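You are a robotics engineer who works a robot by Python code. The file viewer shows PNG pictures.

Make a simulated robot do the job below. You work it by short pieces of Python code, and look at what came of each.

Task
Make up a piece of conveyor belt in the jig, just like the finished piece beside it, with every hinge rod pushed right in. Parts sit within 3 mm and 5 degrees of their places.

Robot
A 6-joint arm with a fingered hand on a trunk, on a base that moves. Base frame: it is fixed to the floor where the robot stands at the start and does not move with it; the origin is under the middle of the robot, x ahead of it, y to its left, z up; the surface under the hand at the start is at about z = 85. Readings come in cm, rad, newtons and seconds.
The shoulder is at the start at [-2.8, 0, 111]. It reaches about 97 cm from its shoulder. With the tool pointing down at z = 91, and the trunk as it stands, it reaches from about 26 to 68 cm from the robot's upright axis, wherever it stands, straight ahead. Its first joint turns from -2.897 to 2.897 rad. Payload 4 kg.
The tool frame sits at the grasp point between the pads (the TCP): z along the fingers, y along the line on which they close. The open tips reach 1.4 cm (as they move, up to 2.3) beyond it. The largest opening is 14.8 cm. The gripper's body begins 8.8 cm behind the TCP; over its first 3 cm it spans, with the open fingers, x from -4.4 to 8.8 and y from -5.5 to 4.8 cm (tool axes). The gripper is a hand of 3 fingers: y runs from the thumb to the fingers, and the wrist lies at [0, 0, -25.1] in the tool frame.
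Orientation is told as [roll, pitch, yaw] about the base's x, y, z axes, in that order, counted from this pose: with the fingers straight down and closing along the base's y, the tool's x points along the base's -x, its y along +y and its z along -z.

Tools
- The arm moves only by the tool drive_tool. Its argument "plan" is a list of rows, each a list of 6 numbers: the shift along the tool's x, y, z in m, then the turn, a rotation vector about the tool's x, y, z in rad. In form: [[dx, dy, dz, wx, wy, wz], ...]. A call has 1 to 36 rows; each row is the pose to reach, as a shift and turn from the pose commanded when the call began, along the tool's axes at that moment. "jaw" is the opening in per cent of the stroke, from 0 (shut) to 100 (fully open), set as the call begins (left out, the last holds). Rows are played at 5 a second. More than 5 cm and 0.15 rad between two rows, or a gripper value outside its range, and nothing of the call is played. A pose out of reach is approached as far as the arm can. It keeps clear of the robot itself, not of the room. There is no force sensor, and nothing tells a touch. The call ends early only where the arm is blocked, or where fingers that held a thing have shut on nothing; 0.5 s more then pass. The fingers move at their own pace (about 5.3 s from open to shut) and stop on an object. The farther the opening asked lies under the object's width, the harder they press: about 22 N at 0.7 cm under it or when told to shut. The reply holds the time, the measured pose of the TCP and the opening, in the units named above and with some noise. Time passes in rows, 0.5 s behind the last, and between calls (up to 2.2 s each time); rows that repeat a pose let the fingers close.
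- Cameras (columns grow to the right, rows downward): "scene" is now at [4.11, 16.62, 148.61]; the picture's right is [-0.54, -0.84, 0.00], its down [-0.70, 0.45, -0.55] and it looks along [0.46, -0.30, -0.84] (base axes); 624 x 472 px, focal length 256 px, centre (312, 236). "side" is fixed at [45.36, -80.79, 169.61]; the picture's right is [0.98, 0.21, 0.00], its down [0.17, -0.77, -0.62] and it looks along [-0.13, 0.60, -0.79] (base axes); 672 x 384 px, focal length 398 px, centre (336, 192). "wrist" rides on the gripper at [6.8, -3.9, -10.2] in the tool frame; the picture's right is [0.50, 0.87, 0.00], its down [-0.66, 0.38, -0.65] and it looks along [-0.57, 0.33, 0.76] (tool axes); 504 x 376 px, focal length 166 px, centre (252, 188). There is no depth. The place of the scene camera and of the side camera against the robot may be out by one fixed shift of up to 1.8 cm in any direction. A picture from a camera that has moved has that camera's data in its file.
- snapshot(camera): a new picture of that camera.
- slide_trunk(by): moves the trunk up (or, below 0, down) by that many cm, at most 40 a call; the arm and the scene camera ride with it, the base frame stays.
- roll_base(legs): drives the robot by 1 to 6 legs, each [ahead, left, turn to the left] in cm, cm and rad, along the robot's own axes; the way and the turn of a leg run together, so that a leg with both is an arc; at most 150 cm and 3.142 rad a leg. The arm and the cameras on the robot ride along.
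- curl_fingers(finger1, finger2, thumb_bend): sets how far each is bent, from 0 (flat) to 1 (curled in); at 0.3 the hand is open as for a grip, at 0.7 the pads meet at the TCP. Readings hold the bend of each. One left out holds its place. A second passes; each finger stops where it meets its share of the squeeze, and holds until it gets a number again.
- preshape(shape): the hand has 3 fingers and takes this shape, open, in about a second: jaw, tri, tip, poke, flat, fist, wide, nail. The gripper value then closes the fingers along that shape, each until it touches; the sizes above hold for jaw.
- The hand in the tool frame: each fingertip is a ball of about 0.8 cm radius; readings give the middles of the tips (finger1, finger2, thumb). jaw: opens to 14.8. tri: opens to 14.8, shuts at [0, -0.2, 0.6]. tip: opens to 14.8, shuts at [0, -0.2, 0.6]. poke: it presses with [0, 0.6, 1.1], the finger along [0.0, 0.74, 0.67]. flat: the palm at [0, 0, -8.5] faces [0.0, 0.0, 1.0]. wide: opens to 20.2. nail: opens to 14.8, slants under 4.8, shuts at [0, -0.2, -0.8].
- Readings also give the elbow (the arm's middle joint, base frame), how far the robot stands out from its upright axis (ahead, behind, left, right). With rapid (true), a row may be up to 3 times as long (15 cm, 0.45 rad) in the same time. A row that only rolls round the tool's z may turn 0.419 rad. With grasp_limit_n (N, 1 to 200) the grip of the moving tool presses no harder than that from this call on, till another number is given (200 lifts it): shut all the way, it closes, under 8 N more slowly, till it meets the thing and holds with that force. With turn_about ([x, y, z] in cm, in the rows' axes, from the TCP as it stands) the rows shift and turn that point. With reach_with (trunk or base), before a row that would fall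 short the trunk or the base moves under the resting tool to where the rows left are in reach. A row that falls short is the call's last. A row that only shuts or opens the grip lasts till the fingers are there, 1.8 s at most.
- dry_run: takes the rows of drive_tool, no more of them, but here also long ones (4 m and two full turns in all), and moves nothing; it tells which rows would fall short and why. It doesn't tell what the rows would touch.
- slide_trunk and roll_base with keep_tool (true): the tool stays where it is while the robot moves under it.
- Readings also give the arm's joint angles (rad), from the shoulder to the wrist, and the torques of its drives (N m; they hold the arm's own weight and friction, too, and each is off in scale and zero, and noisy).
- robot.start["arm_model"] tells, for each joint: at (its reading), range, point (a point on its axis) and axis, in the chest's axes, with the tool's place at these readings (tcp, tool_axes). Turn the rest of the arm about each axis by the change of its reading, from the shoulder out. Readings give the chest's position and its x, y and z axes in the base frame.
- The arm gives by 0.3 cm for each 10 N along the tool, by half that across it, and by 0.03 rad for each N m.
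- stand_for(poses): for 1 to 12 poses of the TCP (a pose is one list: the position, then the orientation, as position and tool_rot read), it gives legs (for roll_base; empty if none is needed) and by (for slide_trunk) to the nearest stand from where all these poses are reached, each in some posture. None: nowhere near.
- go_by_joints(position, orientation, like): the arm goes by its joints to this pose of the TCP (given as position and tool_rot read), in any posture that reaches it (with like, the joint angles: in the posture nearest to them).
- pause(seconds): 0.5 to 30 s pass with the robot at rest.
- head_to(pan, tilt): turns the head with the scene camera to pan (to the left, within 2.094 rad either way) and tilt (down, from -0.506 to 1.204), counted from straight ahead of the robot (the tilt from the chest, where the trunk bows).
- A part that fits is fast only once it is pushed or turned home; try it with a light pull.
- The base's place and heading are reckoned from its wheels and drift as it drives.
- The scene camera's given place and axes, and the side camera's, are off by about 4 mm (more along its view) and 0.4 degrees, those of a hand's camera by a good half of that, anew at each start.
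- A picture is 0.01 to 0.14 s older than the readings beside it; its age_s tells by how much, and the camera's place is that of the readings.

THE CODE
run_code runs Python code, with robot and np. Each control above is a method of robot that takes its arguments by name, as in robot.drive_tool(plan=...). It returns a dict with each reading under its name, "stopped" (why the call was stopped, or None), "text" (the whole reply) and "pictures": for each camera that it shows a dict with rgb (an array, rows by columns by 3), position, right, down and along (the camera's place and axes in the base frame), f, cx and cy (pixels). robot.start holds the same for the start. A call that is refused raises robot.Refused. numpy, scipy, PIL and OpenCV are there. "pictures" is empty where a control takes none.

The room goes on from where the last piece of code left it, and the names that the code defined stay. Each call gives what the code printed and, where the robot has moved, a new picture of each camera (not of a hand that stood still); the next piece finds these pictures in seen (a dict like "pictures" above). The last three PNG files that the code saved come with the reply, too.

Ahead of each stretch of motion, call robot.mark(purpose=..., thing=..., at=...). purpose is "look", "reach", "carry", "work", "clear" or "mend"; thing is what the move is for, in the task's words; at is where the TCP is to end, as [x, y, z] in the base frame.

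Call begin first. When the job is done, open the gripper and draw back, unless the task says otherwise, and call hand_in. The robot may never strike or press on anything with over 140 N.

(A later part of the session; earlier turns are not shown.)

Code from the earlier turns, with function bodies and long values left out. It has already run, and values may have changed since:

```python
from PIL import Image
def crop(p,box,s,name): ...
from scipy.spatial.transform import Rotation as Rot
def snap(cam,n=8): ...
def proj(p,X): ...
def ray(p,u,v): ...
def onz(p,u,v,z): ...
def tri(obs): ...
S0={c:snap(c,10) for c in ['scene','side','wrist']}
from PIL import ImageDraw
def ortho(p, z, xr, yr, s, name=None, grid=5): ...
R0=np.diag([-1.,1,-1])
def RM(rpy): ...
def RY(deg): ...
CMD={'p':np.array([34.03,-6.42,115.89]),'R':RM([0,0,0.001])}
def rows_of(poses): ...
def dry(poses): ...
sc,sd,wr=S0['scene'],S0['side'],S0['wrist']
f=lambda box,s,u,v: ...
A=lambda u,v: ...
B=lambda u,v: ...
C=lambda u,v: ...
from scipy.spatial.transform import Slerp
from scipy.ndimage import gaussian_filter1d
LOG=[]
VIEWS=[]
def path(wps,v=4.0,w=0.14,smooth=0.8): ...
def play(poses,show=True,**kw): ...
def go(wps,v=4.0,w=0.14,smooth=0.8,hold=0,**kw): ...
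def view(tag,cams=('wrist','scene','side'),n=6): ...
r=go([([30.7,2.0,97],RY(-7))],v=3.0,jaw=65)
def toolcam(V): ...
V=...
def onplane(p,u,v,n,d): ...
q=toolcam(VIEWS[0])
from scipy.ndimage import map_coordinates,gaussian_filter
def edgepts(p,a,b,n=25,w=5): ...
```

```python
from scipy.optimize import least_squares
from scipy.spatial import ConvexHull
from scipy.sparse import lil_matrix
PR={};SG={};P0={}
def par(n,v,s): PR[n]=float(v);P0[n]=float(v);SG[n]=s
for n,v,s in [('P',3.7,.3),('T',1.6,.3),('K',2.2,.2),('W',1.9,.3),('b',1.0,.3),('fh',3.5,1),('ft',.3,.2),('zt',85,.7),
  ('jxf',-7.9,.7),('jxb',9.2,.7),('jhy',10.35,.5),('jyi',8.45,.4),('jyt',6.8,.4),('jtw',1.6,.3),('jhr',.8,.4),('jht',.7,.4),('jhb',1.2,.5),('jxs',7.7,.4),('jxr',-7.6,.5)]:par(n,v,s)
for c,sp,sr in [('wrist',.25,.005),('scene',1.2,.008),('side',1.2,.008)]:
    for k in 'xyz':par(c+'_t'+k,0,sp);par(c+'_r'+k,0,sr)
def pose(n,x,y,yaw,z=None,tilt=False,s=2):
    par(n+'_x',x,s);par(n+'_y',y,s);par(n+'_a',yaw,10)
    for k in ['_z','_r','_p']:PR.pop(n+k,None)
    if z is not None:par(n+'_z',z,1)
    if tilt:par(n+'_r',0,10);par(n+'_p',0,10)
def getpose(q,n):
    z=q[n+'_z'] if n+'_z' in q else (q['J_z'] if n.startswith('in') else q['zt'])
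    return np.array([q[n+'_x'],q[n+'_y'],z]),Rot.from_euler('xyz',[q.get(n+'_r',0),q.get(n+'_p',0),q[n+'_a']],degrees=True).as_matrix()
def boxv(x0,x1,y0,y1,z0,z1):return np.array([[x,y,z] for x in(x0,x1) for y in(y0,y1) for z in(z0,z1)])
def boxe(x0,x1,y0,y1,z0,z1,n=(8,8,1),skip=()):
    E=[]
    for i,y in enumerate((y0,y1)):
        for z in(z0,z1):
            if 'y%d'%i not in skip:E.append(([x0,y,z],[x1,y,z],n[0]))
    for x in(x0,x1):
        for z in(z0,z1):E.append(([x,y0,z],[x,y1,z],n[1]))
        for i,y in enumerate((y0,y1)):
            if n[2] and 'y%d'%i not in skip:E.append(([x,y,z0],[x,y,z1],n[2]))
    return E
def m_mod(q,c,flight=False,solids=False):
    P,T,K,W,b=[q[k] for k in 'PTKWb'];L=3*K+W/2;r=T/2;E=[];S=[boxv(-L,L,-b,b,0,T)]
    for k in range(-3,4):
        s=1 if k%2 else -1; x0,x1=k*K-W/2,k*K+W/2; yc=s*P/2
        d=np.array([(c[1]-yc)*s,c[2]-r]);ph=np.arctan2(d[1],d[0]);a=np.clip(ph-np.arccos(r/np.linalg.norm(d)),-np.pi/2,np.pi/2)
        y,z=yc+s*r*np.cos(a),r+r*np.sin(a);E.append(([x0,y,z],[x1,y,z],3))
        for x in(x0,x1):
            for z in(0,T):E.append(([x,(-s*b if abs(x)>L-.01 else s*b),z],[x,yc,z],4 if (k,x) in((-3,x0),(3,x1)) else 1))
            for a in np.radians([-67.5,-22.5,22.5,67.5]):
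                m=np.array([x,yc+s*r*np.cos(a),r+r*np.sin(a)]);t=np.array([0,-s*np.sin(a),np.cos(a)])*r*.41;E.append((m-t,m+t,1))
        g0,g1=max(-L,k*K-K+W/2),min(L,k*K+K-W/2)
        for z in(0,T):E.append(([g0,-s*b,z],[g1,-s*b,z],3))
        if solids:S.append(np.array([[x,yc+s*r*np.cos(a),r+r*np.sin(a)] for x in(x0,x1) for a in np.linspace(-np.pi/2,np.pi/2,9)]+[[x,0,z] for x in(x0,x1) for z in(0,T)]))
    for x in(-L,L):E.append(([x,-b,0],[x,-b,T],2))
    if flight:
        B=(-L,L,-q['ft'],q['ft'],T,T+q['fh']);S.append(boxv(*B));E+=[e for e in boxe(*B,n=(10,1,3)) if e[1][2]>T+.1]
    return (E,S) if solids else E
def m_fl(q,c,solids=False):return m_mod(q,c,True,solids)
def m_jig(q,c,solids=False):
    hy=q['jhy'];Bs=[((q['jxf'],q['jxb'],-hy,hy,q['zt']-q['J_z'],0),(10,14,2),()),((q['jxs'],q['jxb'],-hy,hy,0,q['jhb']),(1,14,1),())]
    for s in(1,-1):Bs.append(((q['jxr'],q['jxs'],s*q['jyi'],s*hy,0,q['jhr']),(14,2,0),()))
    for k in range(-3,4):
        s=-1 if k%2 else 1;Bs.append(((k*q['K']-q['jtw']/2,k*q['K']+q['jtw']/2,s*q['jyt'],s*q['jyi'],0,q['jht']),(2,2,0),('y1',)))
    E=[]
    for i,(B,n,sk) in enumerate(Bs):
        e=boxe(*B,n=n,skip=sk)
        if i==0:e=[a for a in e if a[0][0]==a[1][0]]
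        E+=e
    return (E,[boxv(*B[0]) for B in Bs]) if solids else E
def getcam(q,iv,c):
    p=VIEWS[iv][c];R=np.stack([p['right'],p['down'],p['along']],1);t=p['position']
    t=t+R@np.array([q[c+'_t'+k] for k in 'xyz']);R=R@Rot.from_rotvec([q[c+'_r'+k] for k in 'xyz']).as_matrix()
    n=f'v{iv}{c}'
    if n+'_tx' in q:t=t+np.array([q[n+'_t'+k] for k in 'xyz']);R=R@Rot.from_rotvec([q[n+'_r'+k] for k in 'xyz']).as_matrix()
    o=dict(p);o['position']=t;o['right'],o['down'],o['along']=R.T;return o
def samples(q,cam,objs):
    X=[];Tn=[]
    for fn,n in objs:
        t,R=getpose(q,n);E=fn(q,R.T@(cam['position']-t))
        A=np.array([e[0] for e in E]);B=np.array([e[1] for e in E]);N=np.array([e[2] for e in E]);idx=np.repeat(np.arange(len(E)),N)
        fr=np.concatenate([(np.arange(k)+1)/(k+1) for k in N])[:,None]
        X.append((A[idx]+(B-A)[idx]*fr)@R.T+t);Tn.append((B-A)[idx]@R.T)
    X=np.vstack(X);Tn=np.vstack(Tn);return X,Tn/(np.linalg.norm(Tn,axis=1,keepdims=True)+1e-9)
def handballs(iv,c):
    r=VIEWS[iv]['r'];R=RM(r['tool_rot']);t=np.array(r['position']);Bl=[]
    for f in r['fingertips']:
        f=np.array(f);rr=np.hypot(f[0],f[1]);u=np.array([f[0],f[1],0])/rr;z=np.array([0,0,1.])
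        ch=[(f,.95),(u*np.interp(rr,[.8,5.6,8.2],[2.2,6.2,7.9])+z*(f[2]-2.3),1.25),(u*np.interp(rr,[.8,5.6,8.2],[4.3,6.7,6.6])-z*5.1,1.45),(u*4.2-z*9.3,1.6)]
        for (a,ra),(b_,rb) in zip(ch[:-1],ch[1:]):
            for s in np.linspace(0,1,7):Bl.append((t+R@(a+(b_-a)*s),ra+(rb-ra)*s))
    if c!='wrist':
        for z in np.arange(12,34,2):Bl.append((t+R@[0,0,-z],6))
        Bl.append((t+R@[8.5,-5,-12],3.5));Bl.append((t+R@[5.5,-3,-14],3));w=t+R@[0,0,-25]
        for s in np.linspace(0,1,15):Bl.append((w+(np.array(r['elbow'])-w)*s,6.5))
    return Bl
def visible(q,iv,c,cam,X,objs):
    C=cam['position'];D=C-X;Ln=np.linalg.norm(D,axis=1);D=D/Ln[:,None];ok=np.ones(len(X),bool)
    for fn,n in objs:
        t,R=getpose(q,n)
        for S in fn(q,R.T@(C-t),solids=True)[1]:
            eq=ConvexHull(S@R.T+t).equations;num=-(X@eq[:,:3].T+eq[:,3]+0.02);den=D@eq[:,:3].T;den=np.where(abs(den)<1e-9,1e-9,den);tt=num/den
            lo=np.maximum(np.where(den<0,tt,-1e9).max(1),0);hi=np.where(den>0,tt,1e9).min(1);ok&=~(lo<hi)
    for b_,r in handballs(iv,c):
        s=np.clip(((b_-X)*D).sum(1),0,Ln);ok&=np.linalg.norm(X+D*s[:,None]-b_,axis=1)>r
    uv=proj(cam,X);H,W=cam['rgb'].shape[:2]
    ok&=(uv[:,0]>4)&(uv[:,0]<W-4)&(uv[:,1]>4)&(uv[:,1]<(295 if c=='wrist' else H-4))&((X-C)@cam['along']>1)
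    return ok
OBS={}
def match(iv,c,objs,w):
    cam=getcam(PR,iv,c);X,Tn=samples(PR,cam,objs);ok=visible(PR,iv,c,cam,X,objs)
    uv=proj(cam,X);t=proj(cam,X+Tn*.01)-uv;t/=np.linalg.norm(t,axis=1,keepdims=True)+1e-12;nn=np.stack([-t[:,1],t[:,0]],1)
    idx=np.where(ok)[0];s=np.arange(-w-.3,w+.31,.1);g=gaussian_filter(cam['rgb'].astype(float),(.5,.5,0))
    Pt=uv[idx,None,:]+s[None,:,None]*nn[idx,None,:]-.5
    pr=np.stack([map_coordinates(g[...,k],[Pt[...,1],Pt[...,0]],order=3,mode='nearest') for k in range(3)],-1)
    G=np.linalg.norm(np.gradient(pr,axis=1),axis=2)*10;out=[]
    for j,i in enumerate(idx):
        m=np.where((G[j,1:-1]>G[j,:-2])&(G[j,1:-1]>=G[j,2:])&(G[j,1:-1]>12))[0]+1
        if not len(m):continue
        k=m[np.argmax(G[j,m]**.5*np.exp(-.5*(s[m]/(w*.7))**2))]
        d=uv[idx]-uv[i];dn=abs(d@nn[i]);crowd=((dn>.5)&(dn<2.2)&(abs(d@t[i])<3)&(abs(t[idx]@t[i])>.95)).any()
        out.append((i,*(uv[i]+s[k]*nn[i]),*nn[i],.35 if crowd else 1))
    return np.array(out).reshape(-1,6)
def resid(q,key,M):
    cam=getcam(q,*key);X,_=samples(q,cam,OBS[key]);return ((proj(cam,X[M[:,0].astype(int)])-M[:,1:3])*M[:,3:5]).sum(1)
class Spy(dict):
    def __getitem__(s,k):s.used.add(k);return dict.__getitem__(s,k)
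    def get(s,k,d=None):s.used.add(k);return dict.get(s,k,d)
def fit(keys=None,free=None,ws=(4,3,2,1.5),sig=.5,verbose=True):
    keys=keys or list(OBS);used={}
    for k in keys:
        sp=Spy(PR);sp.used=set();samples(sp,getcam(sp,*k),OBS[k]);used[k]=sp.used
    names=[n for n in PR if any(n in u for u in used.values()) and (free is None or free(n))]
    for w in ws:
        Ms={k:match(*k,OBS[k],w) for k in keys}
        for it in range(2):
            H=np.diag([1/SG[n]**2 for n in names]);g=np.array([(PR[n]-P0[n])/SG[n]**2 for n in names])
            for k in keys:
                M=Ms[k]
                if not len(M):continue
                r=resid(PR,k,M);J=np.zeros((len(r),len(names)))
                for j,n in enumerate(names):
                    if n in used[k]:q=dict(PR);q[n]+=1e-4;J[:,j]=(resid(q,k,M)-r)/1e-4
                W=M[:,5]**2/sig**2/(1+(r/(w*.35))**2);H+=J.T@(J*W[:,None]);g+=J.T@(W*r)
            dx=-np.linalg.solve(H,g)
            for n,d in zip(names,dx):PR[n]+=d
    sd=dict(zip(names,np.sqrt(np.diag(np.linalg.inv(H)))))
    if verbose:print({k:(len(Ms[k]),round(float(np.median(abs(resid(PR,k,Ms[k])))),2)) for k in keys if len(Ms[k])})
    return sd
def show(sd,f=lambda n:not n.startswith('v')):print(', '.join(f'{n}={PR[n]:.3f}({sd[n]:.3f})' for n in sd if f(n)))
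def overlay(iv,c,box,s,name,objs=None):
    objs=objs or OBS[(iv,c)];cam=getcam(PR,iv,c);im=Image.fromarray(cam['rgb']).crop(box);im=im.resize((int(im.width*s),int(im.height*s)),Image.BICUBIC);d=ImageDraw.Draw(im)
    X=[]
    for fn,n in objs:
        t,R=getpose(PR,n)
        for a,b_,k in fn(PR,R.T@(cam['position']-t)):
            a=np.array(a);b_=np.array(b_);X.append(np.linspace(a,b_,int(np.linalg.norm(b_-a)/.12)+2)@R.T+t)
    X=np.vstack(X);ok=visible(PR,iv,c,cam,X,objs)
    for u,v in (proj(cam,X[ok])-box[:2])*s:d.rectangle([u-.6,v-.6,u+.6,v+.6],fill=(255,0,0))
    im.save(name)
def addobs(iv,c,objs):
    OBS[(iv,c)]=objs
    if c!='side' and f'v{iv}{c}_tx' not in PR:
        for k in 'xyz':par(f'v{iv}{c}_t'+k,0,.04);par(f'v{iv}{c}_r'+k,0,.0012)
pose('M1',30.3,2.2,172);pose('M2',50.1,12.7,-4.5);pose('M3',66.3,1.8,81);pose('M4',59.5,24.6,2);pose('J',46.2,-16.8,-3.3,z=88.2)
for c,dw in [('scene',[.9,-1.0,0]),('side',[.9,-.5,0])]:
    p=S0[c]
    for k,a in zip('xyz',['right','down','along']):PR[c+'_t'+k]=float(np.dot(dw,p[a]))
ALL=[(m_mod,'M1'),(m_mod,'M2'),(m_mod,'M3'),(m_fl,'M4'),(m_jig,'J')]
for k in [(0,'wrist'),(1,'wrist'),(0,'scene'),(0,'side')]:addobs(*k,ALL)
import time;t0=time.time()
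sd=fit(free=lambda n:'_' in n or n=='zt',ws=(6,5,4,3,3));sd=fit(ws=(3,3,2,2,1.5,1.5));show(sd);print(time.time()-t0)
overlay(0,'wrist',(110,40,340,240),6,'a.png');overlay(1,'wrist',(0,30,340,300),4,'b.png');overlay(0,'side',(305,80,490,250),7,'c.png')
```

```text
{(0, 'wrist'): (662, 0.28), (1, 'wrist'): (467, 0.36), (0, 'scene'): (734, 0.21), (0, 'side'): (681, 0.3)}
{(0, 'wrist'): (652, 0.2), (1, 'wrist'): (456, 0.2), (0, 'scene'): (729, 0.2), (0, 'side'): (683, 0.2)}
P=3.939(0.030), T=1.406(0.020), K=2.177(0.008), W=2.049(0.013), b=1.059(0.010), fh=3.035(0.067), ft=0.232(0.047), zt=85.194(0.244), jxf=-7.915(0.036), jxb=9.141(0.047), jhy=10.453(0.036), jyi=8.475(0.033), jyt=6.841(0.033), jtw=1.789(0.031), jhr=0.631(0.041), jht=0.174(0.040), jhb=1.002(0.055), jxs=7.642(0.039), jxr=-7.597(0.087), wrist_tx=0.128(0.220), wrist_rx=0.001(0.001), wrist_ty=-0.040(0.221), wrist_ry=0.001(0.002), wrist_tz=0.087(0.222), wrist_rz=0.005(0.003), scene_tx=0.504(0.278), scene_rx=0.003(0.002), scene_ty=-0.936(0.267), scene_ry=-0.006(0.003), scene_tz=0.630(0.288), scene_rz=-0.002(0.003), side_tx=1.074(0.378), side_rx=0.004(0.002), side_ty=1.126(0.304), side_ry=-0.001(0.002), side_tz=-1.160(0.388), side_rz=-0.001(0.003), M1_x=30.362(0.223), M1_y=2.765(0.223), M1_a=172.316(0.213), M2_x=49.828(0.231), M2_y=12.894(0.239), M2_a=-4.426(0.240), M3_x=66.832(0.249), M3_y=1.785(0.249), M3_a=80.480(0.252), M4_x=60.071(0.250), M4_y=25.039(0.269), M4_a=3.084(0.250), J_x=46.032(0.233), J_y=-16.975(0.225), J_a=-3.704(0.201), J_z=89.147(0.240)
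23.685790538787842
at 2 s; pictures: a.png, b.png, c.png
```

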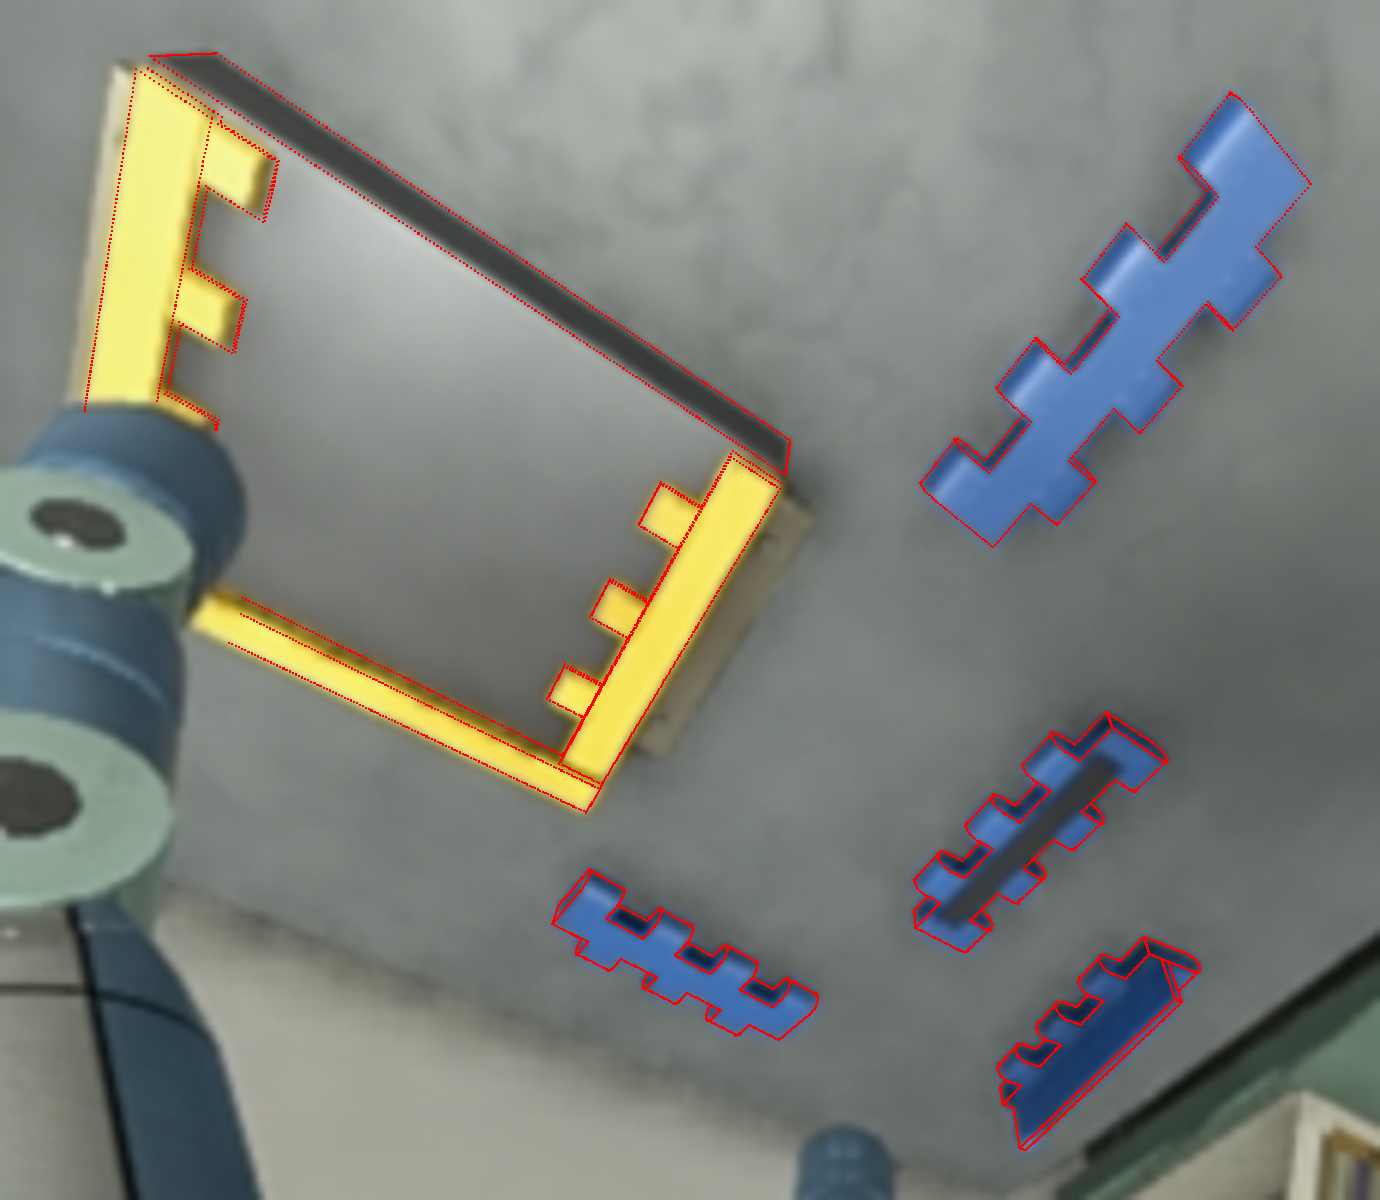

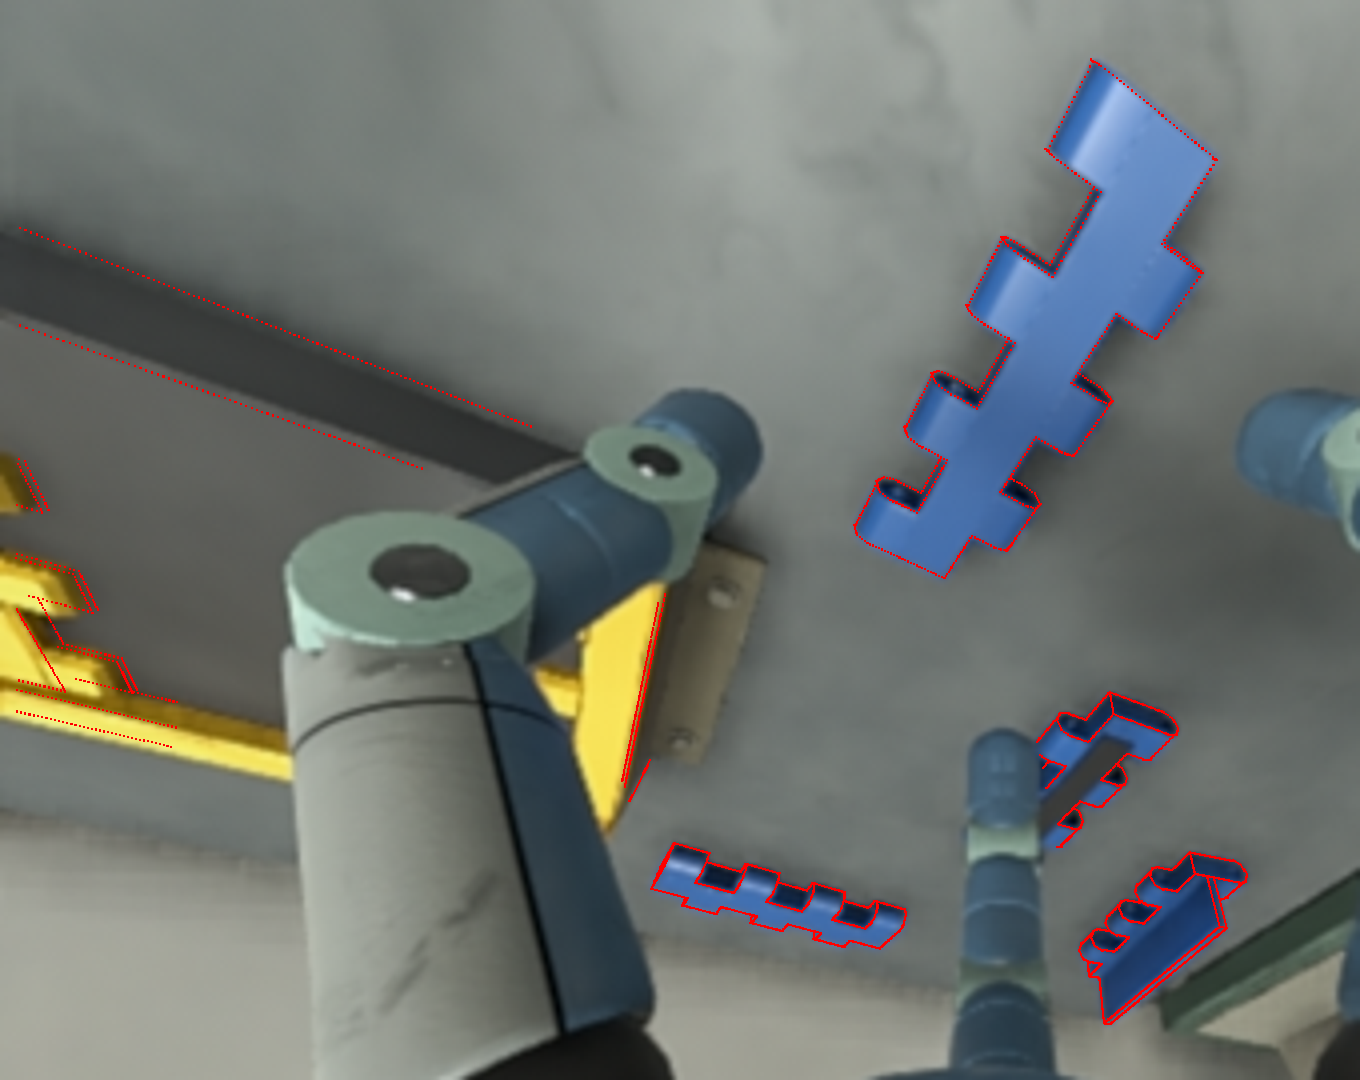

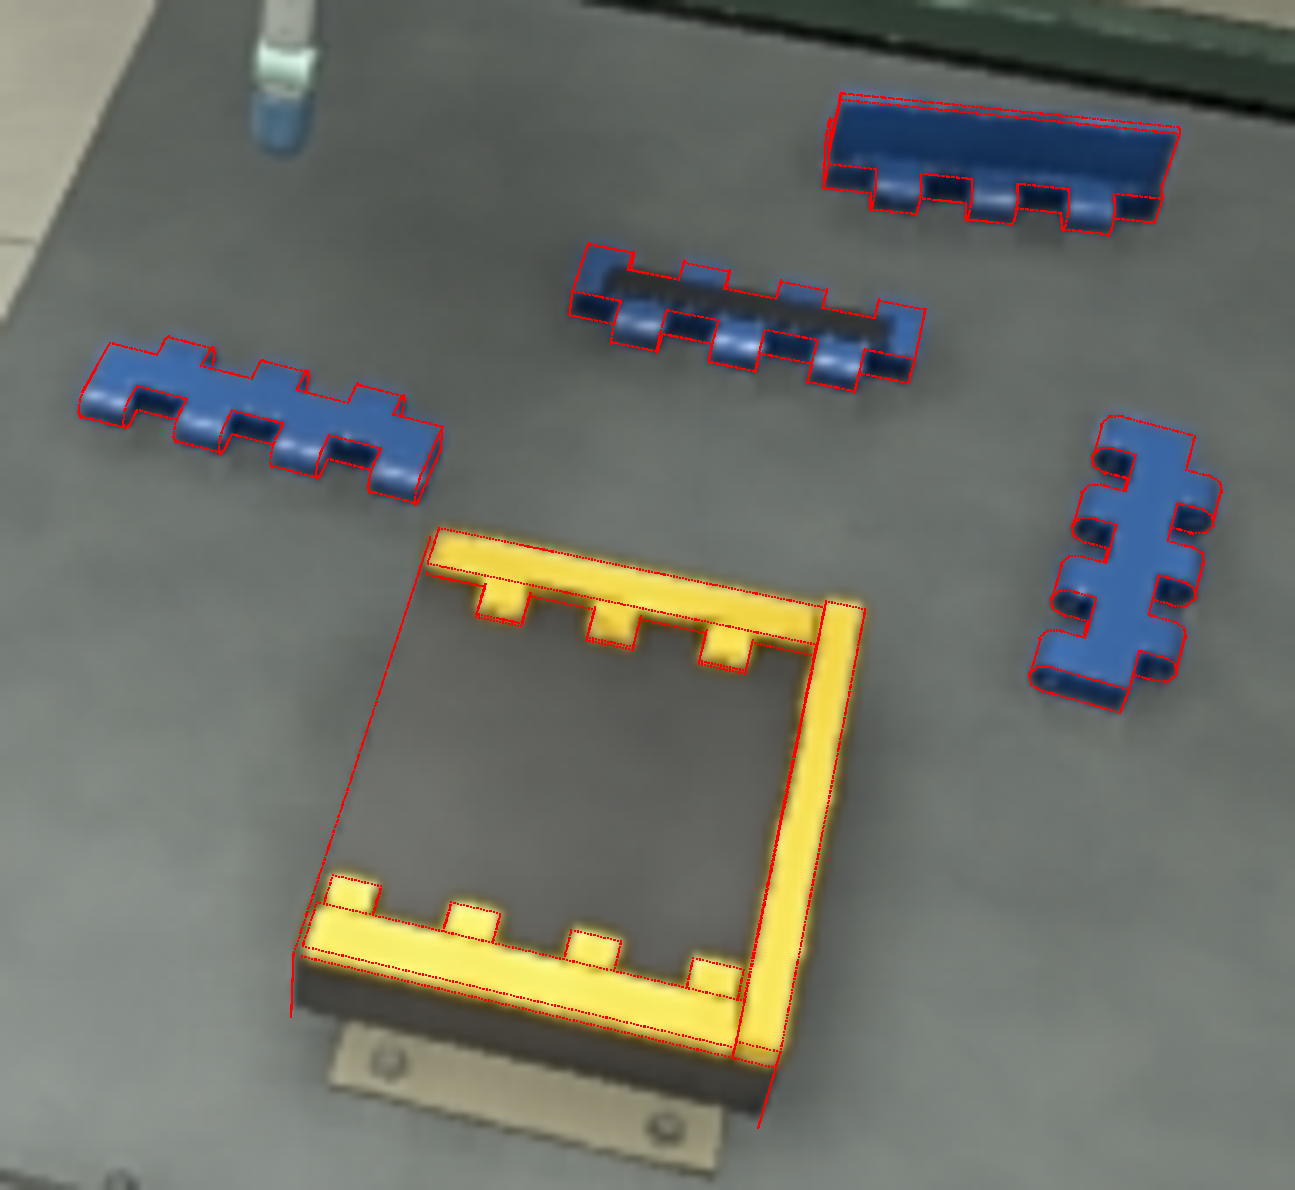

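```python
MT=np.array([6.83,-3.92,-10.2]);al=np.array([-.566,.3268,.757]);al/=np.linalg.norm(al);rt=np.array([.5,np.sqrt(.75),0]);MR=np.stack([rt,np.cross(al,rt),al],1)
def tcam(q,iv):
    o=dict(VIEWS[iv]['wrist']);o['position']=MT+MR@np.array([q['wrist_t'+k] for k in 'xyz']);o['right'],o['down'],o['along']=(MR@Rot.from_rotvec([q['wrist_r'+k] for k in 'xyz']).as_matrix()).T;return o
def circ(cam,c,r,n=60):
    d=np.array(c)-cam['position'];L=np.linalg.norm(d);d/=L;e=np.cross(d,[0.1,0.2,1]);e/=np.linalg.norm(e);f=np.cross(d,e);a=np.linspace(0,2*np.pi,n)[:,None]
    return proj(cam,np.array(c)-d*r*r/L+r*np.sqrt(1-r*r/L/L)*(np.cos(a)*e+np.sin(a)*f))
def tipsheet(ivs,name):
    sheet=Image.new('RGB',(1440,480*len(ivs)))
    for j,iv in enumerate(ivs):
        cam=tcam(PR,iv)
        for i,f in enumerate(VIEWS[iv]['r']['fingertips']):
            u,v=proj(cam,f).astype(int);im=Image.fromarray(cam['rgb']).crop((u-24,v-24,u+24,v+24)).resize((480,480),Image.BICUBIC);d=ImageDraw.Draw(im)
            for a,b_ in (circ(cam,f,.8)-[u-24,v-24])*10:d.ellipse([a-1,b_-1,a+1,b_+1],fill='red')
            sheet.paste(im,(480*(2-i),480*j))
    sheet.save(name)
PR.update(J_z=89.7,jht=.6,jhr=.8,jhb=1.0,J_x=45.7)
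sd=fit(free=lambda n:'_' in n or n=='zt',ws=(4,3,3),verbose=False);sd=fit(ws=(3,2,2,1.5,1.5));show(sd)
overlay(0,'wrist',(110,40,250,190),8,'a.png');overlay(1,'wrist',(0,70,220,250),6,'b.png');tipsheet([0,1],'c.png')
```

```text
{(0, 'wrist'): (649, 0.2), (1, 'wrist'): (457, 0.21), (0, 'scene'): (728, 0.19), (0, 'side'): (690, 0.2)}
P=3.922(0.030), T=1.404(0.020), K=2.168(0.008), W=2.041(0.013), b=1.056(0.010), fh=3.037(0.064), ft=0.242(0.045), zt=85.302(0.244), jxf=-7.712(0.039), jxb=9.107(0.047), jhy=10.457(0.038), jyi=8.527(0.034), jyt=6.969(0.033), jtw=1.667(0.034), jhr=0.423(0.034), jht=0.449(0.030), jhb=0.934(0.045), jxs=7.585(0.038), jxr=-7.506(0.084), wrist_tx=0.052(0.220), wrist_rx=-0.000(0.001), wrist_ty=-0.055(0.221), wrist_ry=0.004(0.002), wrist_tz=0.118(0.222), wrist_rz=0.007(0.003), scene_tx=0.232(0.279), scene_rx=0.000(0.002), scene_ty=-1.234(0.267), scene_ry=-0.002(0.003), scene_tz=0.511(0.290), scene_rz=-0.004(0.003), side_tx=0.403(0.377), side_rx=0.003(0.002), side_ty=0.921(0.303), side_ry=0.005(0.002), side_tz=-0.578(0.387), side_rz=-0.001(0.003), M1_x=30.357(0.223), M1_y=2.761(0.223), M1_a=172.357(0.213), M2_x=49.754(0.232), M2_y=12.891(0.239), M2_a=-4.389(0.241), M3_x=66.662(0.249), M3_y=1.815(0.249), M3_a=80.353(0.252), M4_x=59.971(0.251), M4_y=25.012(0.268), M4_a=3.037(0.250), J_x=45.835(0.233), J_y=-16.986(0.225), J_a=-3.765(0.202), J_z=89.484(0.238)
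at 2 s; pictures: a.png, b.png, c.png
```

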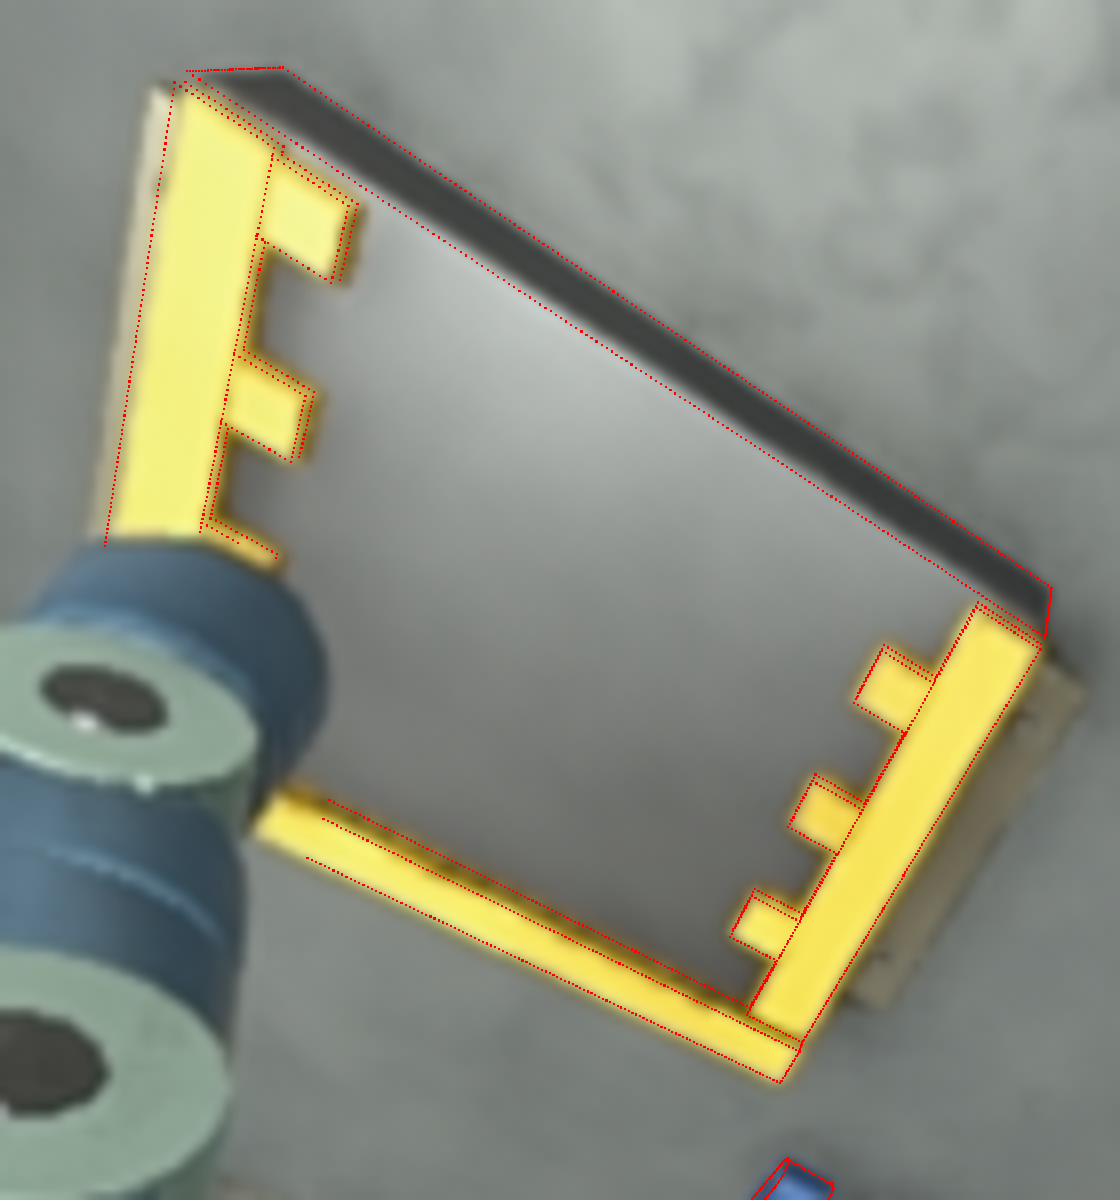

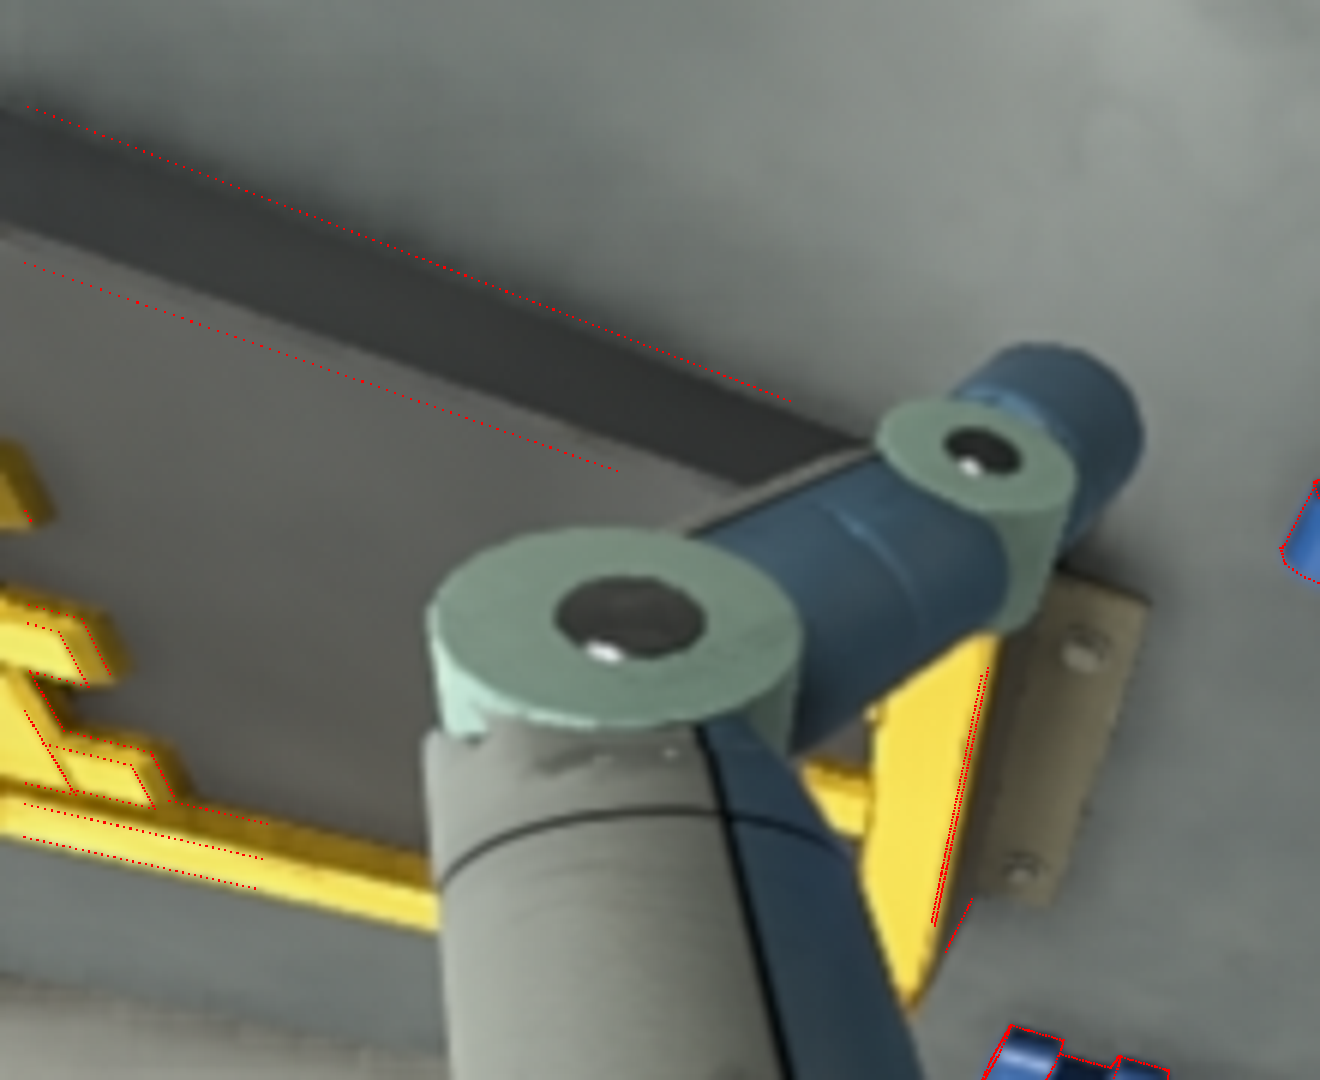

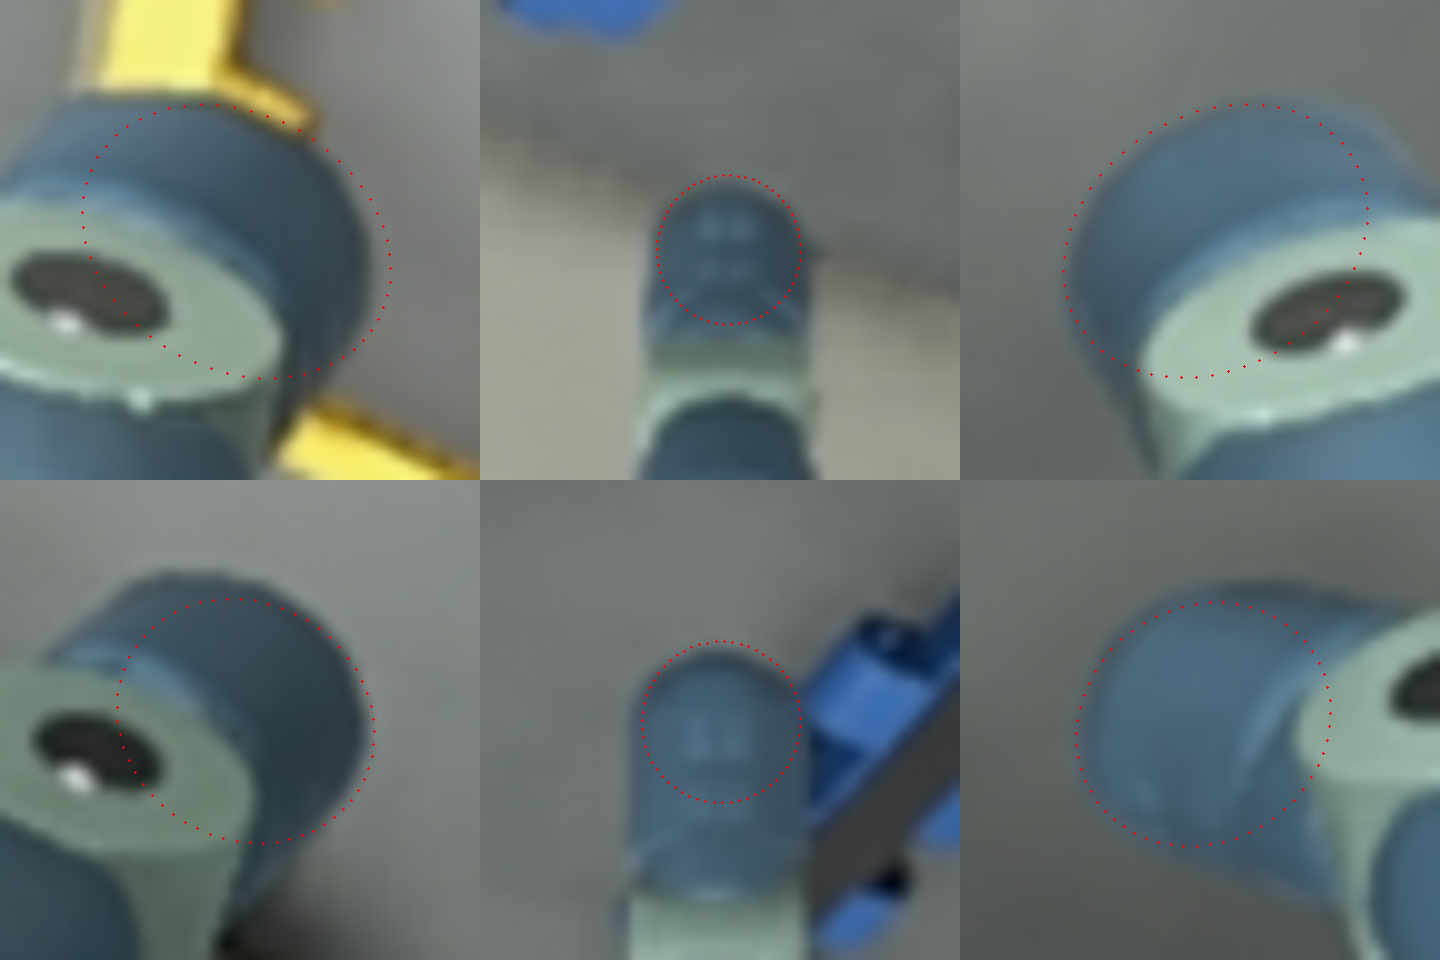

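```python
def grasp_pose(n,z,off=-0.63):
    t,R=getpose(PR,n);p=t+R@[0,off,0];p[2]=z;return p,RY(PR[n+'_a']-180)
p,R=grasp_pose('M1',89.0)
robot.mark(purpose='reach',thing='first plain belt module',at=[p[0],p[1],86.9])
r=go([(p,R)],v=1.0,jaw=25.5)
V=view('nearM1'); addobs(2,'wrist',ALL)
sd=fit(ws=(3,2,1.5,1.5));show(sd)
overlay(2,'wrist',(120,20,400,280),5,'a.png');tipsheet([2],'b.png');crop(V['side'],(300,70,400,170),10,'c.png')
```

```text
n 11 cmd [30.44  3.39 89.  ] | {'time': 5.0, 'position': [30.27, 3.34, 88.99], 'tool_rot': [0.0, 0.005, -0.136], 'opening': 3.73, 'bend': [0.6, 0.6, 0.6], 'fingertips': [[2.34, 1.32, 0.63], [-2.36, 1.27, 0.62], [0.03, -2.69, 0.64]], 'joint angles': [-0.105, 0.222, 0.0, 2.388, -0.038, 0.393, -1.297], 'joint torques': [0.29, -12.16, -0.27, -3.65, 0.05, 0.09, 0.03], 'chest position': [-5.7, 0.06, 111.47]}
{(0, 'wrist'): (648, 0.2), (1, 'wrist'): (452, 0.21), (0, 'scene'): (728, 0.19), (0, 'side'): (686, 0.2), (2, 'wrist'): (145, 0.12)}
P=3.902(0.025), T=1.415(0.016), K=2.165(0.006), W=2.042(0.012), b=1.052(0.009), fh=3.024(0.065), ft=0.238(0.046), zt=85.308(0.233), jxf=-7.736(0.034), jxb=9.120(0.041), jhy=10.415(0.030), jyi=8.475(0.029), jyt=6.959(0.030), jtw=1.655(0.034), jhr=0.426(0.037), jht=0.468(0.030), jhb=0.930(0.035), jxs=7.566(0.034), jxr=-7.507(0.082), wrist_tx=0.062(0.219), wrist_rx=0.000(0.001), wrist_ty=-0.018(0.219), wrist_ry=0.003(0.002), wrist_tz=0.143(0.220), wrist_rz=0.005(0.003), scene_tx=0.286(0.277), scene_rx=0.001(0.002), scene_ty=-1.191(0.263), scene_ry=-0.003(0.003), scene_tz=0.666(0.269), scene_rz=-0.003(0.003), side_tx=0.450(0.372), side_rx=0.003(0.002), side_ty=0.808(0.296), side_ry=0.005(0.002), side_tz=-0.521(0.343), side_rz=-0.001(0.003), M1_x=30.396(0.218), M1_y=2.764(0.218), M1_a=172.335(0.211), M2_x=49.777(0.225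), M2_y=12.871(0.226), M2_a=-4.454(0.235), M3_x=66.671(0.235), M3_y=1.813(0.240), M3_a=80.340(0.247), M4_x=59.985(0.240), M4_y=24.980(0.247), M4_a=3.098(0.245), J_x=45.861(0.228), J_y=-16.941(0.221), J_a=-3.858(0.199), J_z=89.480(0.230)
at 5 s; pictures: scene, wrist, side, a.png, b.png, c.png
```

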